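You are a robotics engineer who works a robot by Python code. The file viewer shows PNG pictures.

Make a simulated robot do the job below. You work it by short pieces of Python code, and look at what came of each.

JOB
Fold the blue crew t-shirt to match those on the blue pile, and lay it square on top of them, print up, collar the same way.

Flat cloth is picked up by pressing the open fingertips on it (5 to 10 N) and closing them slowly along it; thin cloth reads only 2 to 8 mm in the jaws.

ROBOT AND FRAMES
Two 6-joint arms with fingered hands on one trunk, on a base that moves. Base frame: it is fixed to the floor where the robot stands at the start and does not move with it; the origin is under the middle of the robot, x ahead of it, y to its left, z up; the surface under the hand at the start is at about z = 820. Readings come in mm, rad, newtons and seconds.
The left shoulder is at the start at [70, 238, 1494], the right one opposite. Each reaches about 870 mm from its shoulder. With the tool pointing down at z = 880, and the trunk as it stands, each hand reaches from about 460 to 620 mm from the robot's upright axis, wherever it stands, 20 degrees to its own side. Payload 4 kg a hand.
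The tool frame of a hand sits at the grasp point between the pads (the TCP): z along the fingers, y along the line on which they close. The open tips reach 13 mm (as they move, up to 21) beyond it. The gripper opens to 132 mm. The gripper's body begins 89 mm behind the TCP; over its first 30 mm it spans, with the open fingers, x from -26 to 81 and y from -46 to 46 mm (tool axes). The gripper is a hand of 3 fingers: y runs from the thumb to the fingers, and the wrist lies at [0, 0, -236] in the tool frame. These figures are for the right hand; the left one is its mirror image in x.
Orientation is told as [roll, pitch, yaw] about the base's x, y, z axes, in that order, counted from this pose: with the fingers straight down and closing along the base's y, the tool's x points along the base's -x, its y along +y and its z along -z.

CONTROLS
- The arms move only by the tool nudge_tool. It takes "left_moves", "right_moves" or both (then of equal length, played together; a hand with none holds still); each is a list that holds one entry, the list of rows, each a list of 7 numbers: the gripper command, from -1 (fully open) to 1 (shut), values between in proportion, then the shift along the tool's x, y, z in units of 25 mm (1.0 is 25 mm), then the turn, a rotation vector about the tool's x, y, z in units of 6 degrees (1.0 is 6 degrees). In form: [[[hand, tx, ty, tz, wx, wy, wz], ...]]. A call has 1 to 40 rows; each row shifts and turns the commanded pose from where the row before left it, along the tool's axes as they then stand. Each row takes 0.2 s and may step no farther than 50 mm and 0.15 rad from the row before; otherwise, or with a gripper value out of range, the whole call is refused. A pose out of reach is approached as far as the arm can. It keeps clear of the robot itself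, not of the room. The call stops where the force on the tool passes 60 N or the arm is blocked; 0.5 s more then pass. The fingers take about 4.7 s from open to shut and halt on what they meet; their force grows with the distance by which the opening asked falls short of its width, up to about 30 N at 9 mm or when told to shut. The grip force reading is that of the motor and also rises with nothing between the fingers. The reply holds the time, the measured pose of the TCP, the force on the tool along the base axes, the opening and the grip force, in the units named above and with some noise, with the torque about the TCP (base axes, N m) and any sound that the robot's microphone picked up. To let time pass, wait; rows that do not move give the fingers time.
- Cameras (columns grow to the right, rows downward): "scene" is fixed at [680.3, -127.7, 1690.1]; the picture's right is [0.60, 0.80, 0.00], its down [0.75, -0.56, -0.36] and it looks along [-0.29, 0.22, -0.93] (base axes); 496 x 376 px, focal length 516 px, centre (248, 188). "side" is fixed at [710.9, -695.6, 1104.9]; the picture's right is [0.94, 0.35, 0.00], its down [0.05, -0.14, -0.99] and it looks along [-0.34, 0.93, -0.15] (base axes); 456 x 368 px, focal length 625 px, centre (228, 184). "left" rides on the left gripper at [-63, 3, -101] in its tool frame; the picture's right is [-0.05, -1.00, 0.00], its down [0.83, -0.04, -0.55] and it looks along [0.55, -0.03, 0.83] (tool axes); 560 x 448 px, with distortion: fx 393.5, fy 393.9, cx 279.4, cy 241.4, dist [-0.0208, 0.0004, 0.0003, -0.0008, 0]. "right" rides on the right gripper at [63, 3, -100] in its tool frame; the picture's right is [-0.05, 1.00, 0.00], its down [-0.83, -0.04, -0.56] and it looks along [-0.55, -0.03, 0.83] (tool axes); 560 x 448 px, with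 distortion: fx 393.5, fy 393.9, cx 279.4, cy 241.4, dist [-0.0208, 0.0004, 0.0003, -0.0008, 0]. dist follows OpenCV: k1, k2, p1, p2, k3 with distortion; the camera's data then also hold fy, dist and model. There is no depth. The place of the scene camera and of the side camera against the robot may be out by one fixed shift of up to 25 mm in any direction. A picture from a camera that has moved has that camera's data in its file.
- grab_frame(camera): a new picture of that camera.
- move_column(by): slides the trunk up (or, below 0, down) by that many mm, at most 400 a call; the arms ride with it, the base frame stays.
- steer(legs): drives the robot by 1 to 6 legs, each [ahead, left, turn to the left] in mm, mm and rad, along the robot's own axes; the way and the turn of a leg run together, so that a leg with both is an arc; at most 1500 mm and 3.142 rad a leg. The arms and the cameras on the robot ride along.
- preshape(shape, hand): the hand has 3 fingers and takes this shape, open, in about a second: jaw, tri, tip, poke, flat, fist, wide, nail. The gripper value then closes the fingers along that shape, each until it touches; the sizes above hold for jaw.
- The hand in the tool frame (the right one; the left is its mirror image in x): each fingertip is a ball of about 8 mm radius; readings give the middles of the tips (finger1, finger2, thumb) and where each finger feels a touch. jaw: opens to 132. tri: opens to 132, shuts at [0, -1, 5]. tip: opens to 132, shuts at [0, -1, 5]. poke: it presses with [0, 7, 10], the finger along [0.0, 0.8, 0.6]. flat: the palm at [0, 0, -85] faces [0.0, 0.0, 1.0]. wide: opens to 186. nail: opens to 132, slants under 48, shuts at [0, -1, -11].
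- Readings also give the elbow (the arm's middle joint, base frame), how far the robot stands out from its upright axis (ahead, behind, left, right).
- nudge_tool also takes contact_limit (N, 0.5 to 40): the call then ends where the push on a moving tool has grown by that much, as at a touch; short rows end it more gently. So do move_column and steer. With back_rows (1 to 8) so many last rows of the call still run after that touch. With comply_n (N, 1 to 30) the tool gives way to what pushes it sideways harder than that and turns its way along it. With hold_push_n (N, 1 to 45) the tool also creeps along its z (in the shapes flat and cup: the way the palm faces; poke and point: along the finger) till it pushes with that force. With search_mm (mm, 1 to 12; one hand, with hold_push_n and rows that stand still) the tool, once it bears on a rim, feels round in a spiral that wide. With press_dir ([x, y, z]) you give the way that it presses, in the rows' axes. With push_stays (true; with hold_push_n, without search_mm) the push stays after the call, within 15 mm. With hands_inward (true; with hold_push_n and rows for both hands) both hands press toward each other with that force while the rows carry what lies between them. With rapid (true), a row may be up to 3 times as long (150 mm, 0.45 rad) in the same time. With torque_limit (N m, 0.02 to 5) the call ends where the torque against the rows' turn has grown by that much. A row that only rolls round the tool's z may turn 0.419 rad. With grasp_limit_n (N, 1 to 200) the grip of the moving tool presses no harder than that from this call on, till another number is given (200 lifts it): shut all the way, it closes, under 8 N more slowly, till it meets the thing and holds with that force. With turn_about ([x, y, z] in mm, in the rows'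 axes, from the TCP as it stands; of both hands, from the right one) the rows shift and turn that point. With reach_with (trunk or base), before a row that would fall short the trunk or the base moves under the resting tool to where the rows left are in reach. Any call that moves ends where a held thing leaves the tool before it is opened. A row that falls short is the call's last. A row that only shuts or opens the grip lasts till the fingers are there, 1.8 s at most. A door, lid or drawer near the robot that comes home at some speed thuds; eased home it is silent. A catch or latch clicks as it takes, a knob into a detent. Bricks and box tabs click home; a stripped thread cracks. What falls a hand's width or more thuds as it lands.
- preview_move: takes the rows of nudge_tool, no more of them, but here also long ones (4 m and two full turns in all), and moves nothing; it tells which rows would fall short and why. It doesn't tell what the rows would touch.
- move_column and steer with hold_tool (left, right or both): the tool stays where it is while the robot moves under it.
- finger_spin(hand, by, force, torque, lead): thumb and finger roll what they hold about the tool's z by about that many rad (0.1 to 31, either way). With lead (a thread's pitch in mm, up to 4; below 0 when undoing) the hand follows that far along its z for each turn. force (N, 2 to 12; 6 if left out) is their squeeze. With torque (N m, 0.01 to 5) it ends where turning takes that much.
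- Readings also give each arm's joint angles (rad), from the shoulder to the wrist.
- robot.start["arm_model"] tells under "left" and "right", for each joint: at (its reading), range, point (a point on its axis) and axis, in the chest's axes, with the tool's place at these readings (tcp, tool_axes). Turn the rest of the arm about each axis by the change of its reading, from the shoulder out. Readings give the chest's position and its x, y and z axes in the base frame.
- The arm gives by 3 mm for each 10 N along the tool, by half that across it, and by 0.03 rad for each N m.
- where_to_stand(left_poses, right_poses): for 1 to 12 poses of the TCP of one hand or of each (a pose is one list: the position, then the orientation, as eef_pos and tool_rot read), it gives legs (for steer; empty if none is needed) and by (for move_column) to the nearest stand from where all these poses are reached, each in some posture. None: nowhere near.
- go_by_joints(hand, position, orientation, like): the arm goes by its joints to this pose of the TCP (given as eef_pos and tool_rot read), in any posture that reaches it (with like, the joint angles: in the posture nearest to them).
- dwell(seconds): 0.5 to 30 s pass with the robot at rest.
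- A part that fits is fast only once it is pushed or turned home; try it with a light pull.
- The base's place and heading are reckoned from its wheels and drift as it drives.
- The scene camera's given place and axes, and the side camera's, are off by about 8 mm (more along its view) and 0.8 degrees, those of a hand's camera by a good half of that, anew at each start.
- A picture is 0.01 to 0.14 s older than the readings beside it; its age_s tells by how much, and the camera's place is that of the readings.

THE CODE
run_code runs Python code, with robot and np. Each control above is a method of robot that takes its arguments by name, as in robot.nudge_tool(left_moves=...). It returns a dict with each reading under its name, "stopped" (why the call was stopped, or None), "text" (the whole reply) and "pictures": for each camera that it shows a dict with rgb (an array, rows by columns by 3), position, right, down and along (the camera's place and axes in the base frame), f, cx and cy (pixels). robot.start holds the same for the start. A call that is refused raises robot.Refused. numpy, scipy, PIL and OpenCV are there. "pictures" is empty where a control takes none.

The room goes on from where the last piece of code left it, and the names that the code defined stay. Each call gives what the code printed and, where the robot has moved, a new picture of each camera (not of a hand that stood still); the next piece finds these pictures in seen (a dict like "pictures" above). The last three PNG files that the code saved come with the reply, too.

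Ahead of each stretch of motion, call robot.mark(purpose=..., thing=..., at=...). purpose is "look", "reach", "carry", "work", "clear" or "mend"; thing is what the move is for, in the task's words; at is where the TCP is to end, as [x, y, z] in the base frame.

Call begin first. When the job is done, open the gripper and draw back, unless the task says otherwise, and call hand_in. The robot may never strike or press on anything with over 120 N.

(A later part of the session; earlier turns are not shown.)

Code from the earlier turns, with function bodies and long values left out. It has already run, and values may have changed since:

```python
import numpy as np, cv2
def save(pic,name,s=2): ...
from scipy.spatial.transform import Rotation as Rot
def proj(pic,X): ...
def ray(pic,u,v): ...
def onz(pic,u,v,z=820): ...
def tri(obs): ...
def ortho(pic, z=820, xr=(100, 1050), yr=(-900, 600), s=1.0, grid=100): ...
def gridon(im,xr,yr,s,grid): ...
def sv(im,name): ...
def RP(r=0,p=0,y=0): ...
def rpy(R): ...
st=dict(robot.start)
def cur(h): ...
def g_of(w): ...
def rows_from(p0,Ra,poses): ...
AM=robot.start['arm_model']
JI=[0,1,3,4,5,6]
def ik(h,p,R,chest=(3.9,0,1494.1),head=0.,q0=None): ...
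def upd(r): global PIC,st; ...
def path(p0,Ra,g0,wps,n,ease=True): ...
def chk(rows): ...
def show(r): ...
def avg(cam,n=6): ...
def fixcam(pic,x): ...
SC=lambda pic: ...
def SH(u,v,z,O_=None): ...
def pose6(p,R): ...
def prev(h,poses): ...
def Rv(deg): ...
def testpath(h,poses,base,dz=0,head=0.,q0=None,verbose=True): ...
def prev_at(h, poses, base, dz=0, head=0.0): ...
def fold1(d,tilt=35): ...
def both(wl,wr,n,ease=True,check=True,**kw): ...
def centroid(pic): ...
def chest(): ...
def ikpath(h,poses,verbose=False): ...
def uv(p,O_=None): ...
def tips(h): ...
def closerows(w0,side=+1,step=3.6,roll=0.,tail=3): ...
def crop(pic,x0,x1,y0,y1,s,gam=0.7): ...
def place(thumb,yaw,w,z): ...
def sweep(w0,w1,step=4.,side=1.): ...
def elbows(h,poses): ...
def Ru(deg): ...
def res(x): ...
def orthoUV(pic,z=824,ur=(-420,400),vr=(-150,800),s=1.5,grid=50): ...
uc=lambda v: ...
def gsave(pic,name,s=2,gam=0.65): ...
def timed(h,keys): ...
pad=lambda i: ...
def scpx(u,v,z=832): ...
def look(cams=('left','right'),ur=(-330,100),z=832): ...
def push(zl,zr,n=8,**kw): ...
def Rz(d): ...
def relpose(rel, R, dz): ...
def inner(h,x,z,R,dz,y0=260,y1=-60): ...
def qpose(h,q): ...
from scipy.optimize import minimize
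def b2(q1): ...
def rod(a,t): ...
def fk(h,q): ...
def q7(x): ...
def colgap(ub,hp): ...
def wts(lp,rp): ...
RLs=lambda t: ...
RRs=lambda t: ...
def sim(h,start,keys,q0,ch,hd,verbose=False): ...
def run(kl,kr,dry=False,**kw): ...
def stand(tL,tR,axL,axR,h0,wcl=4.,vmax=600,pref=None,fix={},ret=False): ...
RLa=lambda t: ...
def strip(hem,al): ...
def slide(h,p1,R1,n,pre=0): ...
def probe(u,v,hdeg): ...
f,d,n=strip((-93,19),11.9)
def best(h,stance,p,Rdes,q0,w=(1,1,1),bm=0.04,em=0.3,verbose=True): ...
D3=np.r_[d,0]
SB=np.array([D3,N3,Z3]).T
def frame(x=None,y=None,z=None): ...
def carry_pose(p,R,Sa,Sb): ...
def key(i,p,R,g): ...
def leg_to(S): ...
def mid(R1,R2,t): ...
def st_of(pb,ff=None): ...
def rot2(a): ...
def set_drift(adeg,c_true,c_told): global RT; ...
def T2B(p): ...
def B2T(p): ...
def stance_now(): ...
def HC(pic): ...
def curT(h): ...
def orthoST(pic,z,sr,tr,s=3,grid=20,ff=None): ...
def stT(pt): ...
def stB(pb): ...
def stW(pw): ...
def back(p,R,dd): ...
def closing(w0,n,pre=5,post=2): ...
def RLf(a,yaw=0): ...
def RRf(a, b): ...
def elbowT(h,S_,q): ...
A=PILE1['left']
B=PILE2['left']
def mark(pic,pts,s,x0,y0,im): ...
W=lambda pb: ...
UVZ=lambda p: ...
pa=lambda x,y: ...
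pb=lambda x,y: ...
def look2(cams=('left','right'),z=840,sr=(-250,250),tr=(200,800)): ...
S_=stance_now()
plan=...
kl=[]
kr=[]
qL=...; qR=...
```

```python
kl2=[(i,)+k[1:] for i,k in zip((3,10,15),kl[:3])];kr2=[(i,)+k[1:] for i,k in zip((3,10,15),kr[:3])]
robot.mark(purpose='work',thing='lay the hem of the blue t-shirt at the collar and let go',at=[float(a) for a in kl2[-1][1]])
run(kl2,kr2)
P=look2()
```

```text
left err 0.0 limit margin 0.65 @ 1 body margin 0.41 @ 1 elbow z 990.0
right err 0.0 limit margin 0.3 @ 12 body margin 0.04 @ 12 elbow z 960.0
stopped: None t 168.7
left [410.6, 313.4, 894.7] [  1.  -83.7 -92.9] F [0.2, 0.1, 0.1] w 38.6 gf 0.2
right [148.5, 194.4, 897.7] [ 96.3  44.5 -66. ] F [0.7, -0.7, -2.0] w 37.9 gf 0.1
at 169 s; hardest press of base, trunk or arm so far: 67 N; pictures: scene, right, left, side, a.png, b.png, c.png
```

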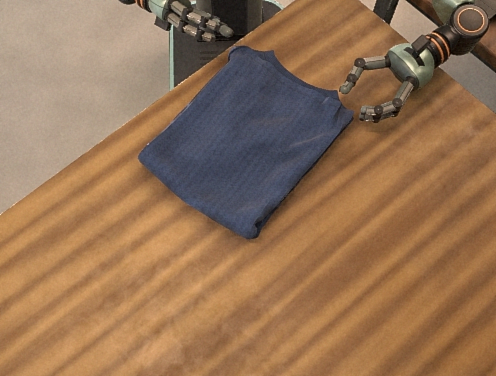

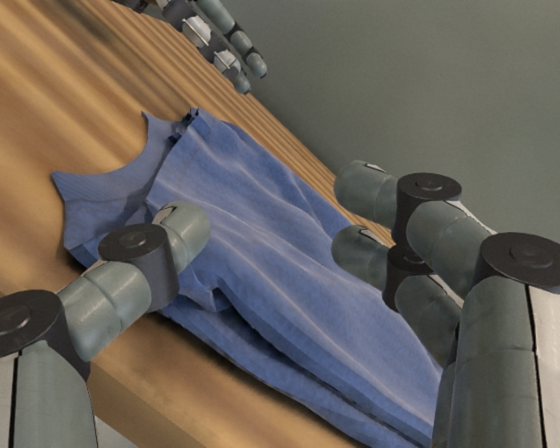

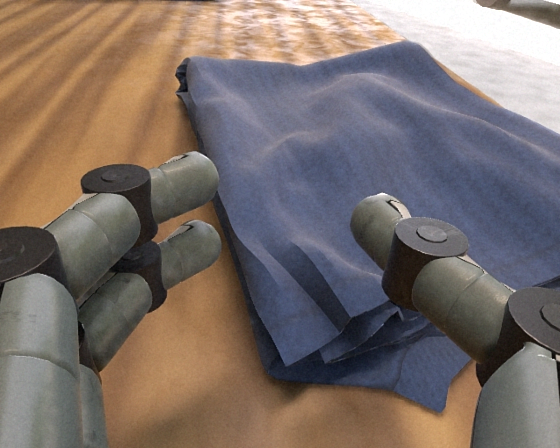

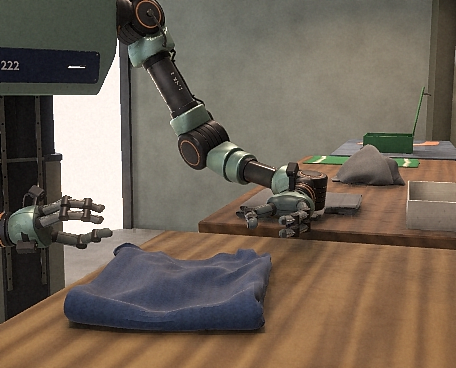

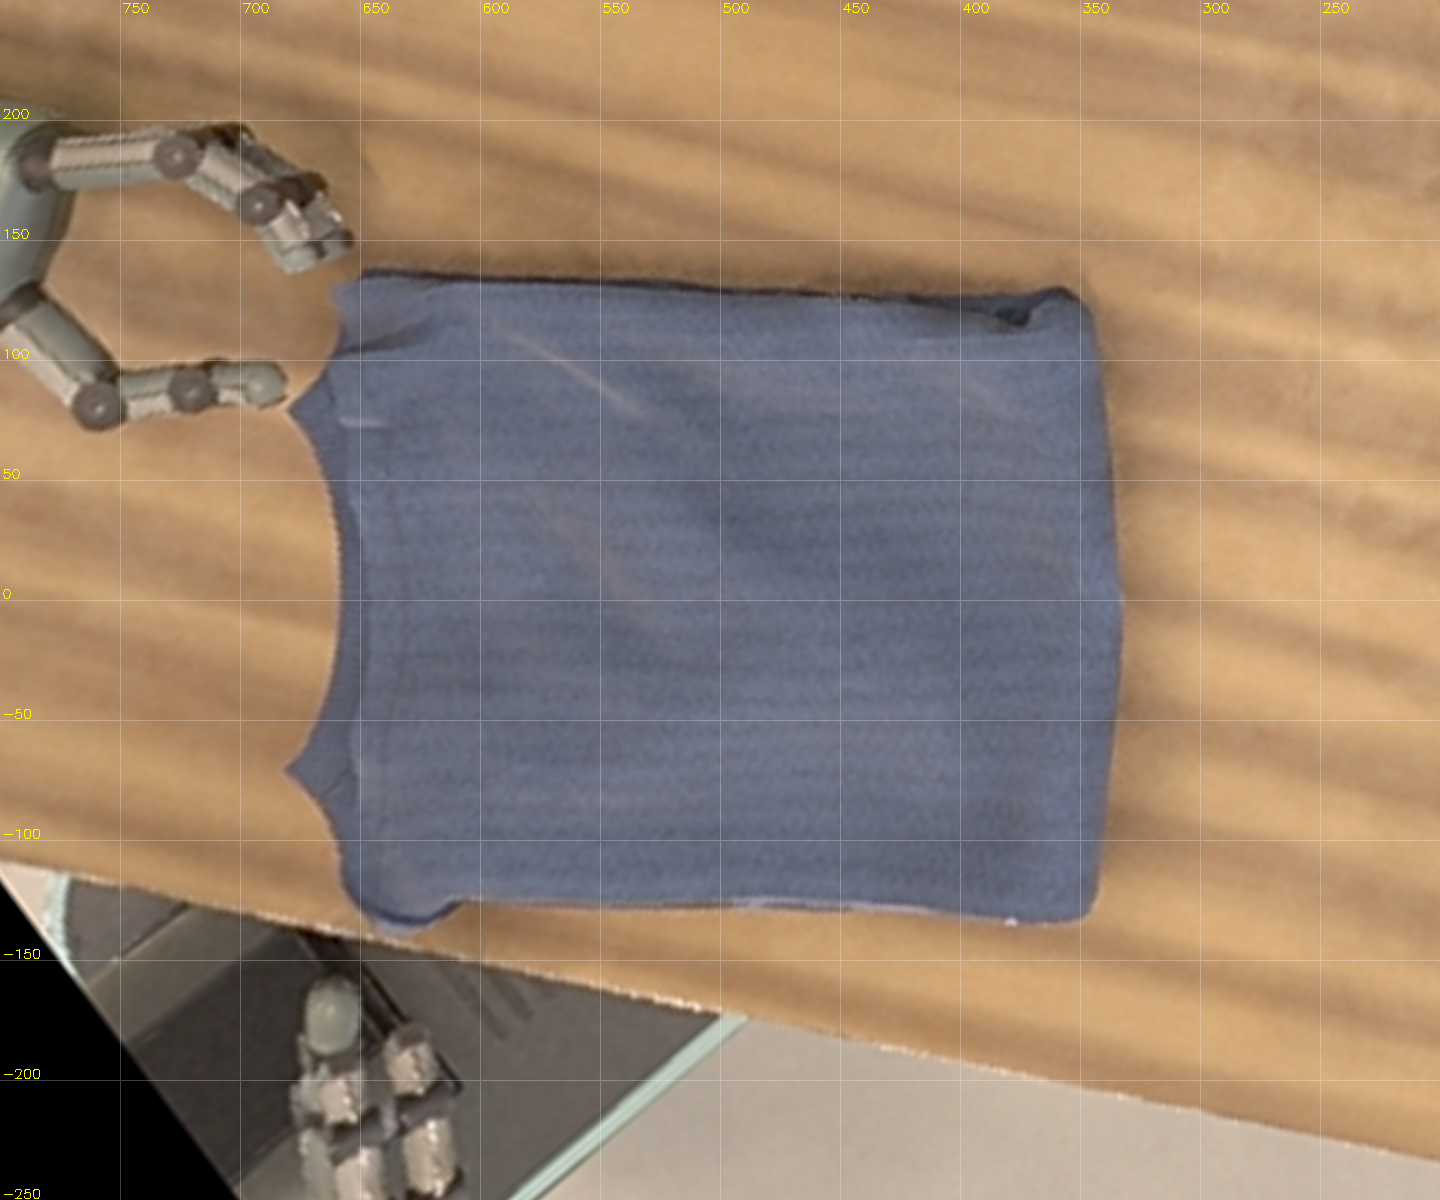

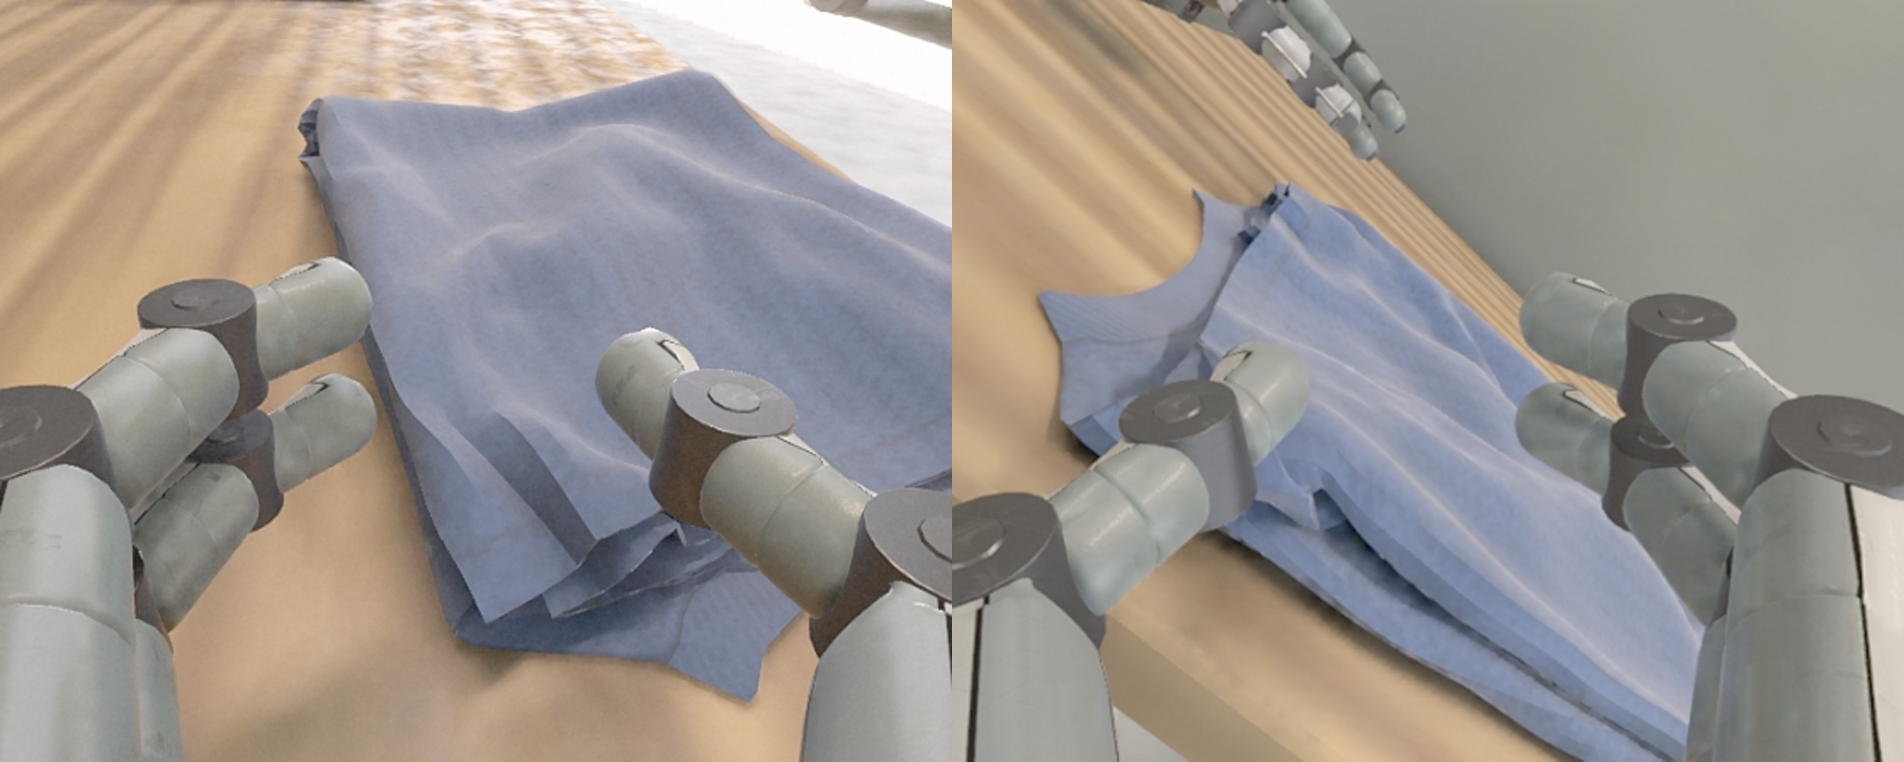

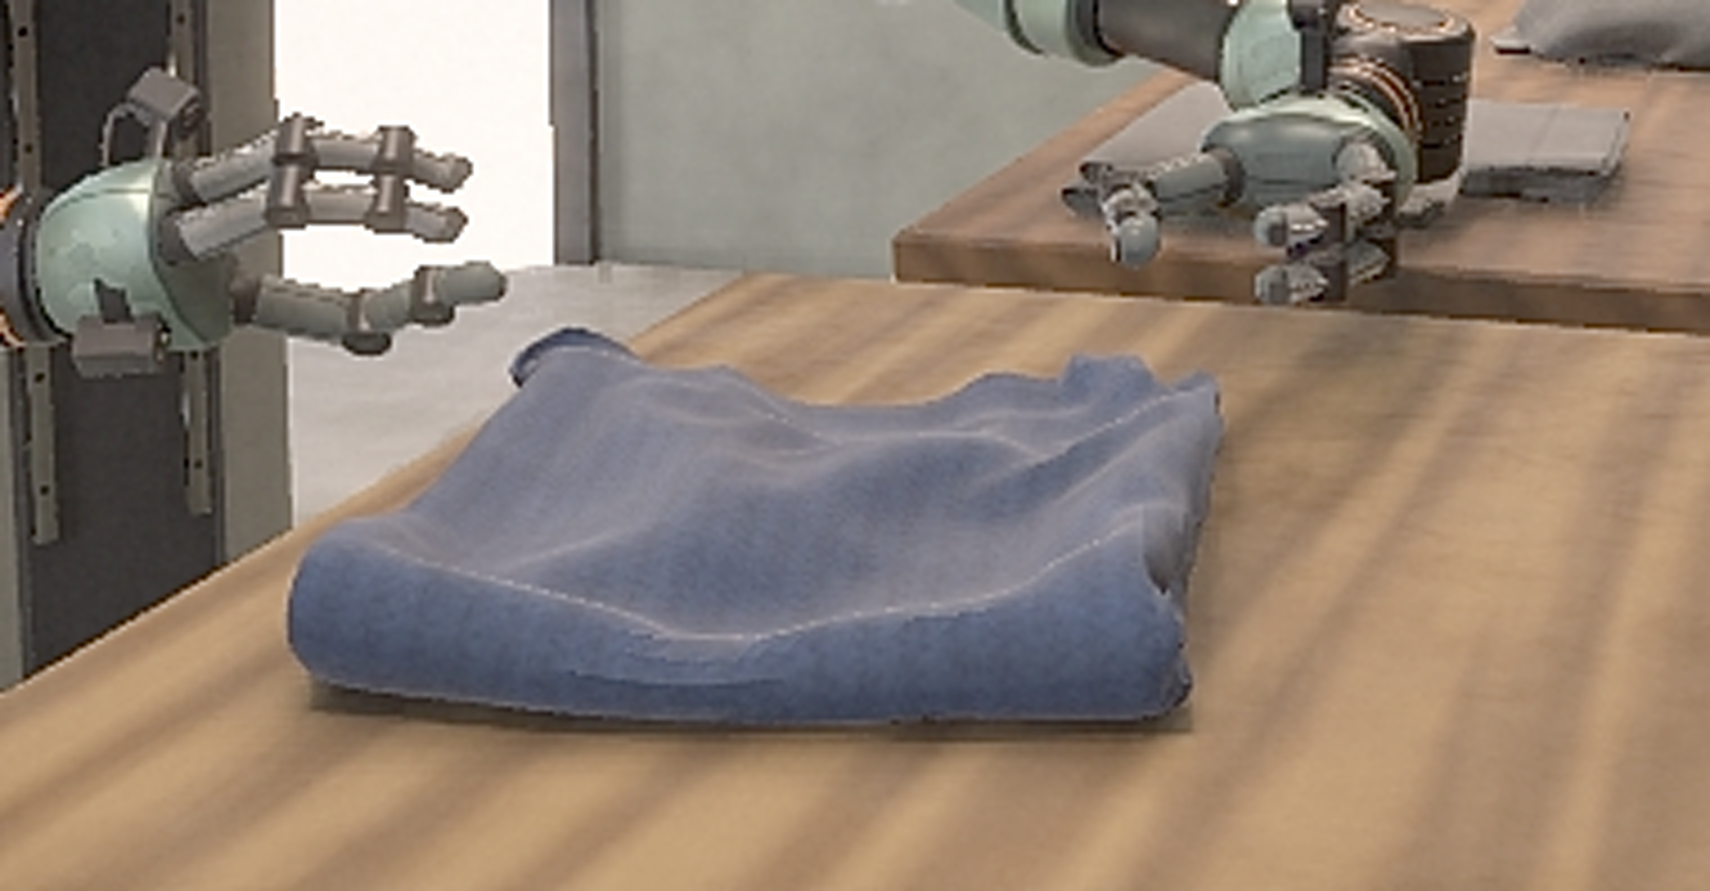

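```python
PF=P
def RPk(tilt,lean):
    # closing along -n (thumb on the packet, fingers outside); tilt: thumb higher; lean: fingers pointing toward +d
    R=frame(y=(0,-1,0),z=(np.sin(np.radians(lean)),0,-np.cos(np.radians(lean))))
    return Rot.from_rotvec(D3*np.radians(tilt))*R
print((SB.T@RPk(7,0).as_matrix()).round(2))
def desc(R):
    M=SB.T@R.as_matrix();return 'tilt %.0f yawerr %.0f lean %.0f'%(np.degrees(np.arcsin(-M[2,1])),np.degrees(np.arctan2(M[0,1],-M[1,1])),np.degrees(np.arcsin(M[0,2])))
def solveP(S_,tL=360,tR=360,sL=88,sR=-88,tilt=7,z=838,bm=0.04):
    RL,qL=best('left',S_,f(sL,tL,z),RPk(tilt,0),[1,-.1,.6,0,-1.5,-.6],w=(1,30,1),bm=bm,verbose=False)
    RR,qR=best('right',S_,f(sR,tR,z),RPk(tilt,0),[.6,-.1,1.2,0,-1.8,.6],w=(1,30,1),bm=bm,verbose=False)
    return RL,qL,RR,qR
import itertools
res=[]
for (u_,v_),hd,dz in itertools.product(((-672,780),(-655,730),(-630,680),(-600,640),(-560,600)),(-30,-38,-46,-54),(-170,-215,-260)):
    if colgap(u_,np.radians(hd))<30: continue
    S_=(u_,v_,hd,dz);RL,qL,RR,qR=solveP(S_)
    e=[np.degrees((R*RPk(7,0).inv()).magnitude()) for R in(RL,RR)]
    ey=[np.degrees(np.arccos(np.clip(R.apply([0,1,0])@RPk(7,0).apply([0,1,0]),-1,1))) for R in(RL,RR)]
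    res.append((max(e)+3*max(ey),S_,desc(RL),desc(RR),qL.round(2),qR.round(2)))
res.sort(key=lambda a:a[0])
for r_ in res[:14]:print(round(r_[0]),*r_[1:])
```

```text
[[ 1.    0.    0.  ]
 [-0.   -0.99  0.12]
 [ 0.   -0.12 -0.99]]
47 (-630, 680, -30, -260) tilt 3 yawerr 1 lean -8 tilt 10 yawerr 2 lean 34 [ 1.12 -0.32  0.33 -0.04 -1.59 -0.52] [ 0.06 -0.11  1.96  0.41 -1.68  0.96]
47 (-672, 780, -46, -215) tilt 1 yawerr -2 lean 20 tilt 16 yawerr 1 lean 5 [ 1.03 -0.25  0.33 -0.47 -1.29 -0.28] [ 1.03 -0.31  0.33  0.11 -1.51  0.82]
56 (-630, 680, -30, -215) tilt -1 yawerr 1 lean -8 tilt 10 yawerr 2 lean 32 [ 1.05 -0.31  0.33 -0.03 -1.47 -0.54] [ 0.03 -0.11  1.86  0.39 -1.57  0.91]
56 (-600, 640, -30, -170) tilt 6 yawerr 0 lean -12 tilt 10 yawerr 3 lean 42 [ 0.96 -0.29  0.33 -0.05 -1.52 -0.56] [-0.21 -0.11  1.88  0.55 -1.28  0.76]
57 (-655, 730, -38, -215) tilt 2 yawerr -1 lean 10 tilt 10 yawerr 3 lean 43 [ 1.04 -0.31  0.33 -0.34 -1.37 -0.39] [ 0.18 -0.12  1.59  0.57 -1.4   0.73]
58 (-672, 780, -46, -170) tilt -3 yawerr -4 lean 23 tilt 13 yawerr 1 lean 9 [ 0.95 -0.25  0.33 -0.54 -1.13 -0.24] [ 0.96 -0.29  0.33  0.12 -1.36  0.78]
58 (-655, 730, -38, -260) tilt 5 yawerr -0 lean 9 tilt 10 yawerr 3 lean 45 [ 1.12 -0.32  0.33 -0.32 -1.5  -0.4 ] [ 0.19 -0.12  1.7   0.59 -1.49  0.8 ]
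59 (-600, 640, -30, -215) tilt 8 yawerr -0 lean -15 tilt 11 yawerr 3 lean 44 [ 0.97 -0.29  0.47 -0.02 -1.7  -0.56] [-0.21 -0.11  2.01  0.56 -1.37  0.82]
60 (-672, 780, -38, -260) tilt -7 yawerr -3 lean 12 tilt 10 yawerr -0 lean -1 [ 1.11 -0.32  0.33 -0.29 -1.28 -0.4 ] [ 0.8  -0.26  0.94 -0.06 -1.88  0.88]
61 (-600, 640, -30, -260) tilt 7 yawerr -0 lean -17 tilt 11 yawerr 4 lean 45 [ 0.96 -0.29  0.62  0.01 -1.87 -0.56] [-0.19 -0.11  2.12  0.57 -1.46  0.89]
66 (-630, 680, -30, -170) tilt -5 yawerr 1 lean -6 tilt 10 yawerr 2 lean 31 [ 0.97 -0.29  0.33 -0.02 -1.32 -0.57] [ 0.03 -0.11  1.73  0.37 -1.47  0.86]
68 (-655, 730, -38, -170) tilt -2 yawerr -2 lean 11 tilt 10 yawerr 2 lean 41 [ 0.96 -0.29  0.33 -0.34 -1.22 -0.39] [ 0.18 -0.12  1.46  0.55 -1.31  0.67]
69 (-560, 600, -30, -170) tilt 7 yawerr -0 lean -23 tilt 11 yawerr 4 lean 51 [ 0.74 -0.24  0.71  0.07 -1.81 -0.61] [-0.43 -0.1   1.96  0.76 -1.09  0.58]
69 (-672, 780, -46, -260) tilt 3 yawerr -1 lean 16 tilt 14 yawerr 6 lean 39 [ 1.12 -0.23  0.33 -0.38 -1.43 -0.33] [ 0.52 -0.19  1.24  0.56 -1.56  0.68]
at 169 s; hardest press of base, trunk or arm so far: 67 N; pictures: none, as the robot has not moved
```

```python
def standP(sL=92,sR=-92,t=368,tilt=7,z=838,x0=None,flip=(1,1),wl=1.,wy=1.,em=0.3,bm=0.035,fix={},verbose=True):
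    tg={'left':f(sL,t,z),'right':f(sR,t,z)};yd=RPk(tilt,0).apply([0,1,0])
    def un(x):
        ub,vb,hp,dz=x[0]*100,x[1]*100,x[2],x[3]*100;Z=rod([0,0,1],hp);o={}
        for h,xx in(('left',x[4:10]),('right',x[10:16])):
            p,Rm,pt=fk(h,q7(xx));c=np.array([ub,vb,1494+dz]);o[h]=(c+Z@(p+[5,0,0]),Z@Rm,c+pt@Z.T)
        return ub,vb,hp,dz,o
    def cost(x):
        o=un(x)[4];c=0
        for h,fl in zip(('left','right'),flip):
            Rm=o[h][1];y=Rm[:,1]*fl
            c+=wl*(Rm[:,2]@D3)**2+40*(y[2]-yd[2])**2+wy*8*(y@D3)**2+(1-y@yd)
        return c
    def eq(x):
        o=un(x)[4];return np.r_[o['left'][0]-tg['left'],o['right'][0]-tg['right']]/100
    def iq(x):
        ub,vb,hp,dz,o=un(x)
        wd=np.linalg.norm(o['left'][2][5]-o['right'][2][5])
        cl=o['left'][0]+o['left'][1]@[-63,3,-101];cr=o['right'][0]+o['right'][1]@[63,3,-101]
        leg=np.hypot(ub+374,min(vb-835,0))
        return np.r_[x[5]-b2(x[4])-bm,x[11]-b2(x[10])-bm,(colgap(ub,hp)-30)/100,(leg-300)/100,(wd-185)/100,((cl-cr)@D3-62)/100,(o['left'][2][3][2]-930)/100,(o['right'][2][3][2]-920)/100]
    bd=[(-9,-3),(-9,9),(-1.6,1.6),(-3.5,0)]
    for i,(k,sc_) in enumerate((('u',100),('v',100),('h',180/np.pi),('dz',100))):
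        if k in fix: bd[i]=(fix[k]/sc_-1e-3,fix[k]/sc_+1e-3)
    for h in('left','right'): bd+=[(AM[h]['range'][i][0]+(em if i==3 else 0.06),AM[h]['range'][i][1]-0.06) for i in JI]
    x0=np.array(x0,float);x0=np.r_[x0[0]/100,x0[1]/100,np.radians(x0[2]),x0[3]/100,[1.05,-.25,.4,-.2,-1.4,-.4 if flip[0]>0 else 2.7],[.6,-.2,1.2,.2,-1.7,.8 if flip[1]>0 else -2.3]]
    s=minimize(cost,np.clip(x0,[b[0] for b in bd],[b[1] for b in bd]),method='SLSQP',bounds=bd,constraints=[dict(type='eq',fun=eq),dict(type='ineq',fun=iq)],options=dict(maxiter=300))
    ub,vb,hp,dz,o=un(s.x);Rs={h:Rot.from_matrix(o[h][1]) for h in o}
    if verbose:
        print(s.success,round(s.fun,3),'stand',round(ub),round(vb),round(np.degrees(hp),1),round(dz),'iq',iq(s.x).round(2))
        for h,xx,fl in(('left',s.x[4:10],flip[0]),('right',s.x[10:16],flip[1])):print('   ',h,desc(Rs[h] if fl>0 else Rs[h]*Rz(180)),xx.round(2))
    return (ub,vb,np.degrees(hp),dz),Rs,s.x
for fl in((1,1),(-1,-1),(-1,1)):
    print(fl)
    for x0 in((-672,780,-42,-260),(-630,680,-28,-260),(-450,400,-10,-150)):
        standP(flip=fl,x0=x0)
```

```text
(1, 1)
True 0.497 stand -671 794 -41.8 -350 iq [ 0.   -0.    2.44  0.    0.1   0.08  1.49  0.  ]
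    left tilt 5 yawerr -4 lean 20 [ 1.25 -0.34  0.33 -0.46 -1.54 -0.4 ]
    right tilt 9 yawerr 5 lean 22 [ 0.67 -0.23  1.41  0.25 -1.95  0.83]
True 0.497 stand -671 794 -41.8 -350 iq [0.   0.   2.44 0.   0.1  0.08 1.49 0.  ]
    left tilt 5 yawerr -4 lean 20 [ 1.25 -0.34  0.33 -0.46 -1.54 -0.4 ]
    right tilt 9 yawerr 5 lean 22 [ 0.67 -0.23  1.41  0.25 -1.95  0.83]
True 2.801 stand -674 828 -55.3 -156 iq [0.09 0.   2.26 0.   0.   1.16 2.28 2.41]
    left tilt 9 yawerr -179 lean 39 [ 0.87 -0.19  0.33 -0.87 -1.06 -2.94]
    right tilt 8 yawerr 3 lean 36 [ 0.86 -0.28  0.33  0.5  -1.04  0.36]
(-1, -1)
True 0.5 stand -671 794 -41.8 -350 iq [0.   0.   2.44 0.   0.1  2.43 1.49 0.  ]
    left tilt 5 yawerr -4 lean 20 [ 1.25 -0.34  0.33 -0.46 -1.54  2.74]
    right tilt 9 yawerr 5 lean 22 [ 0.67 -0.23  1.41  0.25 -1.95 -2.31]
True 0.5 stand -671 794 -41.8 -350 iq [0.   0.   2.44 0.   0.1  2.43 1.49 0.  ]
    left tilt 5 yawerr -4 lean 20 [ 1.25 -0.34  0.33 -0.46 -1.54  2.74]
    right tilt 9 yawerr 5 lean 22 [ 0.67 -0.23  1.41  0.25 -1.95 -2.31]
True 0.5 stand -671 794 -41.8 -350 iq [ 0.   -0.    2.44  0.    0.1   2.43  1.49  0.  ]
    left tilt 5 yawerr -4 lean 20 [ 1.25 -0.34  0.33 -0.46 -1.54  2.74]
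    right tilt 9 yawerr 5 lean 22 [ 0.67 -0.23  1.41  0.25 -1.95 -2.31]
(-1, 1)
True 0.5 stand -671 794 -41.8 -350 iq [ 0.   -0.    2.44  0.    0.1   1.27  1.49  0.  ]
    left tilt 5 yawerr -4 lean 20 [ 1.25 -0.34  0.33 -0.46 -1.54  2.74]
    right tilt 9 yawerr 5 lean 22 [ 0.67 -0.23  1.41  0.25 -1.95  0.83]
True 0.5 stand -671 794 -41.8 -350 iq [0.   0.   2.44 0.   0.1  1.27 1.49 0.  ]
    left tilt 5 yawerr -4 lean 20 [ 1.25 -0.34  0.33 -0.46 -1.54  2.74]
    right tilt 9 yawerr 5 lean 22 [ 0.67 -0.23  1.41  0.25 -1.95  0.83]
True 0.5 stand -671 794 -41.8 -350 iq [ 0.   -0.    2.44  0.    0.1   1.27  1.49  0.  ]
    left tilt 5 yawerr -4 lean 20 [ 1.25 -0.34  0.33 -0.46 -1.54  2.74]
    right tilt 9 yawerr 5 lean 22 [ 0.67 -0.23  1.41  0.25 -1.95  0.83]
at 169 s; hardest press of base, trunk or arm so far: 67 N; pictures: none, as the robot has not moved
```

```python
def standQ(sL=96,sR=-96,ts=(360,384),z=839,x0=(-630,680,-30,-260),leans=(-15,28),em=0.33,bm=0.05,fix={},gap=7.):
    def un(x,k):
        ub,vb,hp,dz=x[0]*100,x[1]*100,x[2],x[3]*100;Z=rod([0,0,1],hp);o={}
        for j,h in enumerate(('left','right')):
            p,Rm,pt=fk(h,q7(x[4+12*k+6*j:10+12*k+6*j]));c=np.array([ub,vb,1494+dz]);o[h]=(c+Z@(p+[5,0,0]),Z@Rm,c+pt@Z.T)
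        return ub,vb,hp,dz,o
    def cost(x):
        c=0
        for k,half in enumerate((36,14)):
            o=un(x,k)[4]
            for h,ln in zip(('left','right'),leans):
                Rm=o[h][1];y=Rm[:,1]
                g_=(Rm@[0,-half,4])[2]-((Rm@[0,half,5])[2]-12*np.sqrt(Rm[2,0]**2+1e-4))
                c+=(Rm[:,2]@D3-np.sin(np.radians(ln)))**2+((g_-gap)/12)**2+6*(y@D3)**2
        return c
    def eq(x):
        return np.concatenate([np.r_[un(x,k)[4]['left'][0]-f(sL,t,z),un(x,k)[4]['right'][0]-f(sR,t,z)] for k,t in enumerate(ts)])/100
    def iq(x):
        out=[]
        for k in(0,1):
            ub,vb,hp,dz,o=un(x,k);b=4+12*k
            out+=[x[b+1]-b2(x[b])-bm,x[b+7]-b2(x[b+6])-bm,(o['left'][2][3][2]-950)/100,(o['right'][2][3][2]-920)/100]
        return np.r_[out,(colgap(ub,hp)-30)/100,(np.hypot(ub+374,min(vb-835,0))-303)/100]
    bd=[(-9,-3),(-9,9),(-1.6,1.6),(-3.3,0)]
    for i,(k,sc_) in enumerate((('u',100),('v',100),('h',180/np.pi),('dz',100))):
        if k in fix: bd[i]=(fix[k]/sc_-1e-3,fix[k]/sc_+1e-3)
    for k in(0,1):
        for h in('left','right'): bd+=[(AM[h]['range'][i][0]+(em if i==3 else 0.07),AM[h]['range'][i][1]-0.07) for i in JI]
    qq=[1.1,-.3,.4,0,-1.6,-.5,.06,-.1,1.96,.4,-1.68,.96]
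    x0=np.r_[x0[0]/100,x0[1]/100,np.radians(x0[2]),x0[3]/100,qq,qq]
    s=minimize(cost,np.clip(x0,[b[0] for b in bd],[b[1] for b in bd]),method='SLSQP',bounds=bd,constraints=[dict(type='eq',fun=eq),dict(type='ineq',fun=iq)],options=dict(maxiter=200))
    ub,vb,hp,dz,o=un(s.x,0)
    print(s.success,round(s.fun,3),'stand',round(ub),round(vb),round(np.degrees(hp),1),round(dz),'iq',iq(s.x).round(2))
    for k in(0,1):
        for j,h in enumerate(('left','right')):print('   ',k,h,desc(Rot.from_matrix(un(s.x,k)[4][h][1])),s.x[4+12*k+6*j:10+12*k+6*j].round(2))
    return (ub,vb,np.degrees(hp),dz),s.x
SQ,xq=standQ()
SQ2,xq2=standQ(fix=dict(dz=-215))
SQ3,xq3=standQ(x0=(-480,480,-10,-150),leans=(-25,35))
```

```text
True 0.304 stand -616 653 -26.8 -260 iq [ 0.   -0.    1.73  0.    0.   -0.    1.61  0.14  2.14  0.  ]
    0 left tilt 1 yawerr 1 lean -15 [ 1.1  -0.31  0.36  0.07 -1.66 -0.58]
    0 right tilt -2 yawerr 2 lean 49 [-0.29 -0.1   2.2   0.47 -1.27  0.79]
    1 left tilt 6 yawerr -0 lean -16 [ 1.06 -0.3   0.43  0.03 -1.76 -0.6 ]
    1 right tilt -6 yawerr 4 lean 62 [-0.45 -0.09  2.17  0.73 -0.95  0.5 ]
True 0.337 stand -609 644 -27.2 -215 iq [ 0.   -0.    1.96  0.5   0.   -0.    1.85  0.64  2.06  0.  ]
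    0 left tilt 2 yawerr 1 lean -15 [ 1.02 -0.29  0.36  0.05 -1.58 -0.6 ]
    0 right tilt -2 yawerr 3 lean 51 [-0.36 -0.1   2.08  0.55 -1.09  0.66]
    1 left tilt 6 yawerr -0 lean -16 [ 0.98 -0.29  0.44  0.01 -1.69 -0.61]
    1 right tilt -7 yawerr 3 lean 65 [-0.49 -0.09  2.01  0.93 -0.79  0.24]
True 0.178 stand -599 633 -23.9 -271 iq [ 0.    0.    1.62  0.    0.   -0.    1.34  0.22  2.02  0.  ]
    0 left tilt 1 yawerr 1 lean -23 [ 1.1  -0.31  0.36  0.18 -1.73 -0.62]
    0 right tilt -2 yawerr 2 lean 50 [-0.42 -0.09  2.31  0.46 -1.21  0.82]
    1 left tilt 2 yawerr -0 lean -25 [ 1.   -0.29  0.55  0.17 -1.87 -0.64]
    1 right tilt -7 yawerr 3 lean 65 [-0.6  -0.09  2.25  0.8  -0.83  0.43]
at 169 s; hardest press of base, trunk or arm so far: 67 N; pictures: none, as the robot has not moved
```

```python
S3=(-601,637,-24,-270)
RLk=RPk(0.5,-23);RRk=RPk(-5,60)
for t in(358,384):
    a,qa=best('left',S3,f(96,t,836),RLk,xq3[4:10],w=(1,10,1));b,qb=best('right',S3,f(-98,t,842),RRk,xq3[10:16],w=(1,10,1),bm=0.05)
    print(desc(a),desc(b),elbowT('left',S3,qa).tolist(),elbowT('right',S3,qb).tolist())
def Rlay(R,th): return Rv(-th)*Rz(78.1)*R
print((Rlay(RPk(0,0),50)).as_matrix().round(2))
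for S5 in((-480,-285,0,0),(-480,-285,0,-100)):
    print(S5);qa=[.9,0,.8,0,-1.4,-.5];qb=[.6,.2,1,.8,-1.2,0]
    for u_,z,th in((170,1205,15),(265,1185,20),(200,1100,30),(100,990,40),(20,915,50),(-25,882,55)):
        a,qa=best('left',S5,np.array([u_,-166,z]),Rlay(RLk,th),qa,verbose=False);b,qb=best('right',S5,np.array([u_,-360,z]),Rlay(RRk,th),qb,bm=0.05,verbose=False)
        print(u_,z,th,'off',[round(np.degrees((x*Rlay(y,th).inv()).magnitude())) for x,y in((a,RLk),(b,RRk))],qa.round(2),qb.round(2))
```

```text
left True [-73. 389. 836.] off 2 x [ 0.93  0.   -0.36] y [ 0. -1. -0.] z [-0.36 -0.   -0.93] q [ 1.11 -0.32  0.33  0.16 -1.69 -0.63]
right True [-263.  349.  842.] off 0 x [0.5  0.08 0.86] y [ 0.   -1.    0.09] z [ 0.87 -0.04 -0.5 ] q [-0.52 -0.    2.27  0.65 -0.9   0.71]
tilt 0 yawerr 0 lean -21 tilt -5 yawerr 0 lean 60 [[-224.0, 618.0, 1117.0], [6.0, 409.0, 1056.0]] [[-758.0, 448.0, 931.0], [-470.0, 319.0, 960.0]]
left True [-78. 415. 836.] off 1 x [ 0.91  0.   -0.41] y [-0.   -1.   -0.01] z [-0.41  0.01 -0.91] q [ 0.97 -0.29  0.59  0.16 -1.86 -0.65]
right True [-268.  375.  842.] off 4 x [0.45 0.08 0.89] y [ 0.02 -1.    0.08] z [ 0.89 -0.02 -0.45] q [-0.58 -0.09  2.27  0.73 -0.87  0.55]
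tilt 1 yawerr -0 lean -24 tilt -4 yawerr 1 lean 63 [[-235.0, 632.0, 1077.0], [12.0, 434.0, 1052.0]] [[-762.0, 480.0, 941.0], [-480.0, 337.0, 948.0]]
[[-0.03  0.65  0.76]
 [ 1.   -0.03  0.06]
 [ 0.06  0.76 -0.64]]
(-480, -285, 0, 0)
170 1205 15 off [0, 0] [ 0.74 -0.07  1.37  0.33 -1.84  0.12] [ 0.69  0.09  1.12  1.15 -1.55 -0.12]
265 1185 20 off [0, 6] [ 1.01 -0.06  0.79  0.33 -1.45 -0.01] [ 1.08  0.06  0.33  1.16 -1.24 -0.55]
200 1100 30 off [0, 0] [ 0.54 -0.08  1.31  0.29 -1.35 -0.07] [ 0.76  0.08  0.6   1.29 -1.27 -0.78]
100 990 40 off [0, 0] [ 0.07 -0.1   1.54  0.32 -0.98 -0.26] [ 0.39  0.08  0.78  1.46 -1.19 -1.14]
20 915 50 off [0, 0] [-0.2  -0.11  1.5   0.57 -0.55 -0.63] [ 0.28  0.08  0.59  1.69 -1.18 -1.66]
-25 882 55 off [0, 0] [-0.3  -0.1   1.41  0.99 -0.36 -1.09] [ 0.3   0.08  0.33  1.82 -1.23 -1.99]
(-480, -285, 0, -100)
170 1205 15 off [8, 0] [ 0.83 -0.04  1.52  0.46 -1.94  0.24] [ 0.78  0.1   1.27  1.17 -1.66  0.11]
265 1185 20 off [0, 0] [ 1.13 -0.06  0.87  0.33 -1.65  0.07] [ 1.21  0.07  0.38  1.14 -1.43 -0.4 ]
200 1100 30 off [0, 0] [ 0.64 -0.09  1.47  0.27 -1.59  0.01] [ 0.69  0.09  1.03  1.22 -1.4  -0.42]
100 990 40 off [2, 0] [ 0.11 -0.12  1.81  0.29 -1.28 -0.17] [ 0.27  0.11  1.29  1.35 -1.25 -0.74]
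20 915 50 off [3, 0] [-0.26 -0.11  1.86  0.47 -0.85 -0.46] [ 0.03  0.11  1.29  1.53 -1.16 -1.17]
-25 882 55 off [3, 0] [-0.41 -0.1   1.82  0.66 -0.62 -0.71] [-0.07  0.11  1.25  1.65 -1.14 -1.42]
at 169 s; hardest press of base, trunk or arm so far: 67 N; pictures: none, as the robot has not moved
```

```python
S=stance_now()
pLp=f(96,356,890);pRp=f(-100,356,892)
RLp,qLp=best('left',S3,pLp,RLk,[1,-.3,.6,.16,-1.8,-.63],w=(1,10,1),bm=0.05);RRp,qRp=best('right',S3,pRp,RRk,[-.5,0,2.3,.65,-.9,.7],w=(1,10,1),bm=0.05,em=0.3)
eL=carry_pose(pLp,RLp,S3,S);eR=carry_pose(pRp,RRp,S3,S)
print(stT(eL[0]).round(),stT(eR[0]).round())
pL0,RL0=curT('left');pR0,RR0=curT('right')
q0L=np.array(st['left_joint angles'])[JI];q0R=np.array(st['right_joint angles'])[JI]
def poseq(h,S_,q):
    Z=rod([0,0,1],np.radians(S_[2]));p,Rm,_=fk(h,q7(q));return np.array([S_[0],S_[1],1494+S_[3]])+Z@(p+[4,0,0]),Rot.from_matrix(Z@Rm)
kl=[key(5,pL0*.85+eL[0]*.15+[10,0,38],mid(RL0,eL[1],.25),g_of(44)),key(11,pL0*.42+eL[0]*.58+[22,6,36],mid(RL0,eL[1],.62),g_of(52)),key(17,*eL,g_of(57))]
kr=[key(5,pR0*.85+eR[0]*.15+[0,0,22],mid(RR0,eR[1],.25),g_of(44)),key(11,pR0*.42+eR[0]*.58+[0,0,14],mid(RR0,eR[1],.62),g_of(52)),key(17,*eR,g_of(57))]
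run(kl,kr,dry=True)
print(leg_to(S3))
```

```text
left True [-72. 387. 890.] off 1 x [ 0.91  0.   -0.4 ] y [-0.   -1.   -0.01] z [-0.4   0.01 -0.91] q [ 1.16 -0.32  0.41  0.21 -1.84 -0.6 ]
right True [-264.  347.  892.] off 0 x [0.5  0.08 0.86] y [ 0.   -1.    0.09] z [ 0.87 -0.04 -0.5 ] q [-0.49  0.02  2.41  0.59 -1.03  0.85]
[-34. 506. 945.] [-224.  552.  947.]
left err 0.0 limit margin 0.05 @ 14 body margin 0.06 @ 17 elbow z 1002.0
right err 0.0 limit margin 0.11 @ 17 body margin -0.0 @ 6 elbow z 977.0
[194.18539890605498, -161.30075495070028, 0.23884073464102085]
at 169 s; hardest press of base, trunk or arm so far: 67 N; pictures: scene, side
```

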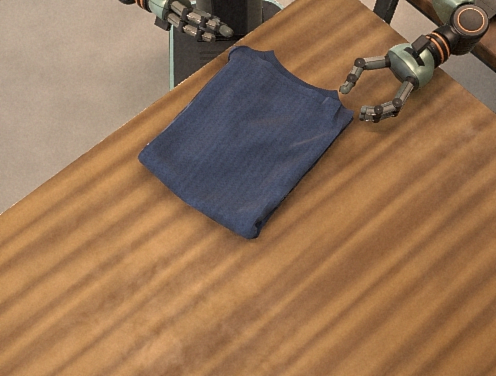

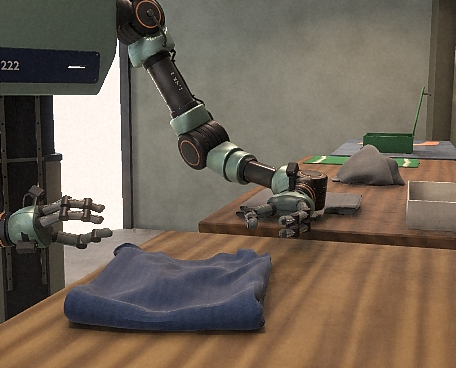

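```python
kr=[key(5,pR0*.85+eR[0]*.15+[0,-18,22],mid(RR0,eR[1],.25),g_of(44)),key(11,pR0*.42+eR[0]*.58+[0,-14,14],mid(RR0,eR[1],.62),g_of(52)),key(17,*eR,g_of(57))]
def leg_between(S0,S):
    th=np.radians(S[2]-S0[2]);D_=Rz(-S0[2]).apply([S[0]-S0[0],S[1]-S0[1],0])[:2]
    V=np.eye(2) if abs(th)<1e-4 else np.array([[np.sin(th),-(1-np.cos(th))],[1-np.cos(th),np.sin(th)]])/th
    a=np.linalg.solve(V,D_);return [float(a[0]),float(a[1]),float(th)]
robot.mark(purpose='reach',thing='fold end of the folded blue t-shirt',at=[float(a) for a in T2B(f(96,358,838))])
run(kl,kr)
Sm=(-670,740,-31)
r=upd(robot.steer(legs=[leg_between(stance_now(),Sm),leg_between(Sm,S3)]));show(r)
print(stance_now())
assert r['stopped'] is None
r=upd(robot.move_column(by=float(S3[3]-stance_now()[3])));show(r)
print(stance_now())
for h in('left','right'):print(h,stB(cur(h)[0]).round(1),st[h+'_joint angles'])
P=look2()
```

```text
left err 0.0 limit margin 0.05 @ 14 body margin 0.06 @ 17 elbow z 1002.0
right err 0.0 limit margin 0.11 @ 17 body margin 0.05 @ 1 elbow z 976.0
stopped: None t 173.5
left [295.8, 119.3, 945.6] [  -0.6  -24.  -175.9] F [0.1, 0.4, 0.2] w 55.7 gf 0.1
right [99.9, 103.9, 946.6] [  10.    59.7 -167.1] F [0.1, -0.6, -1.1] w 55.9 gf 0.0
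stopped: None t 176.3
left [463.4, 8.4, 945.9] [  -0.6  -24.  -162.8] F [-0.1, 0.3, 0.3] w 55.7 gf 0.1
right [275.8, -50.9, 946.8] [  10.1   59.7 -154. ] F [0.1, -0.5, -1.0] w 56.2 gf 0.1
(-598.0650152056581, 631.3777327676914, -24.735719900777916, -214.70000000000005)
stopped: None t 177.6
left [463.5, 8.4, 891.0] [  -0.6  -24.  -162.8] F [0.0, 0.3, 0.3] w 55.7 gf 0.1
right [275.8, -50.8, 891.9] [  10.    59.7 -154. ] F [0.1, -0.4, -0.7] w 56.2 gf 0.1
(-598.1644673951951, 631.3881856140182, -24.735719900777916, -269.79999999999995)
left [ 92.2 348.5 891. ] [1.147, -0.323, 0.0, 0.443, 0.204, -1.862, -0.602]
right [-104.7  349.8  891.9] [-0.49, 0.024, 0.0, 2.419, 0.588, -1.026, 0.852]
at 178 s; hardest press of base, trunk or arm so far: 67 N; pictures: scene, right, left, side, a.png, b.png, c.png
```

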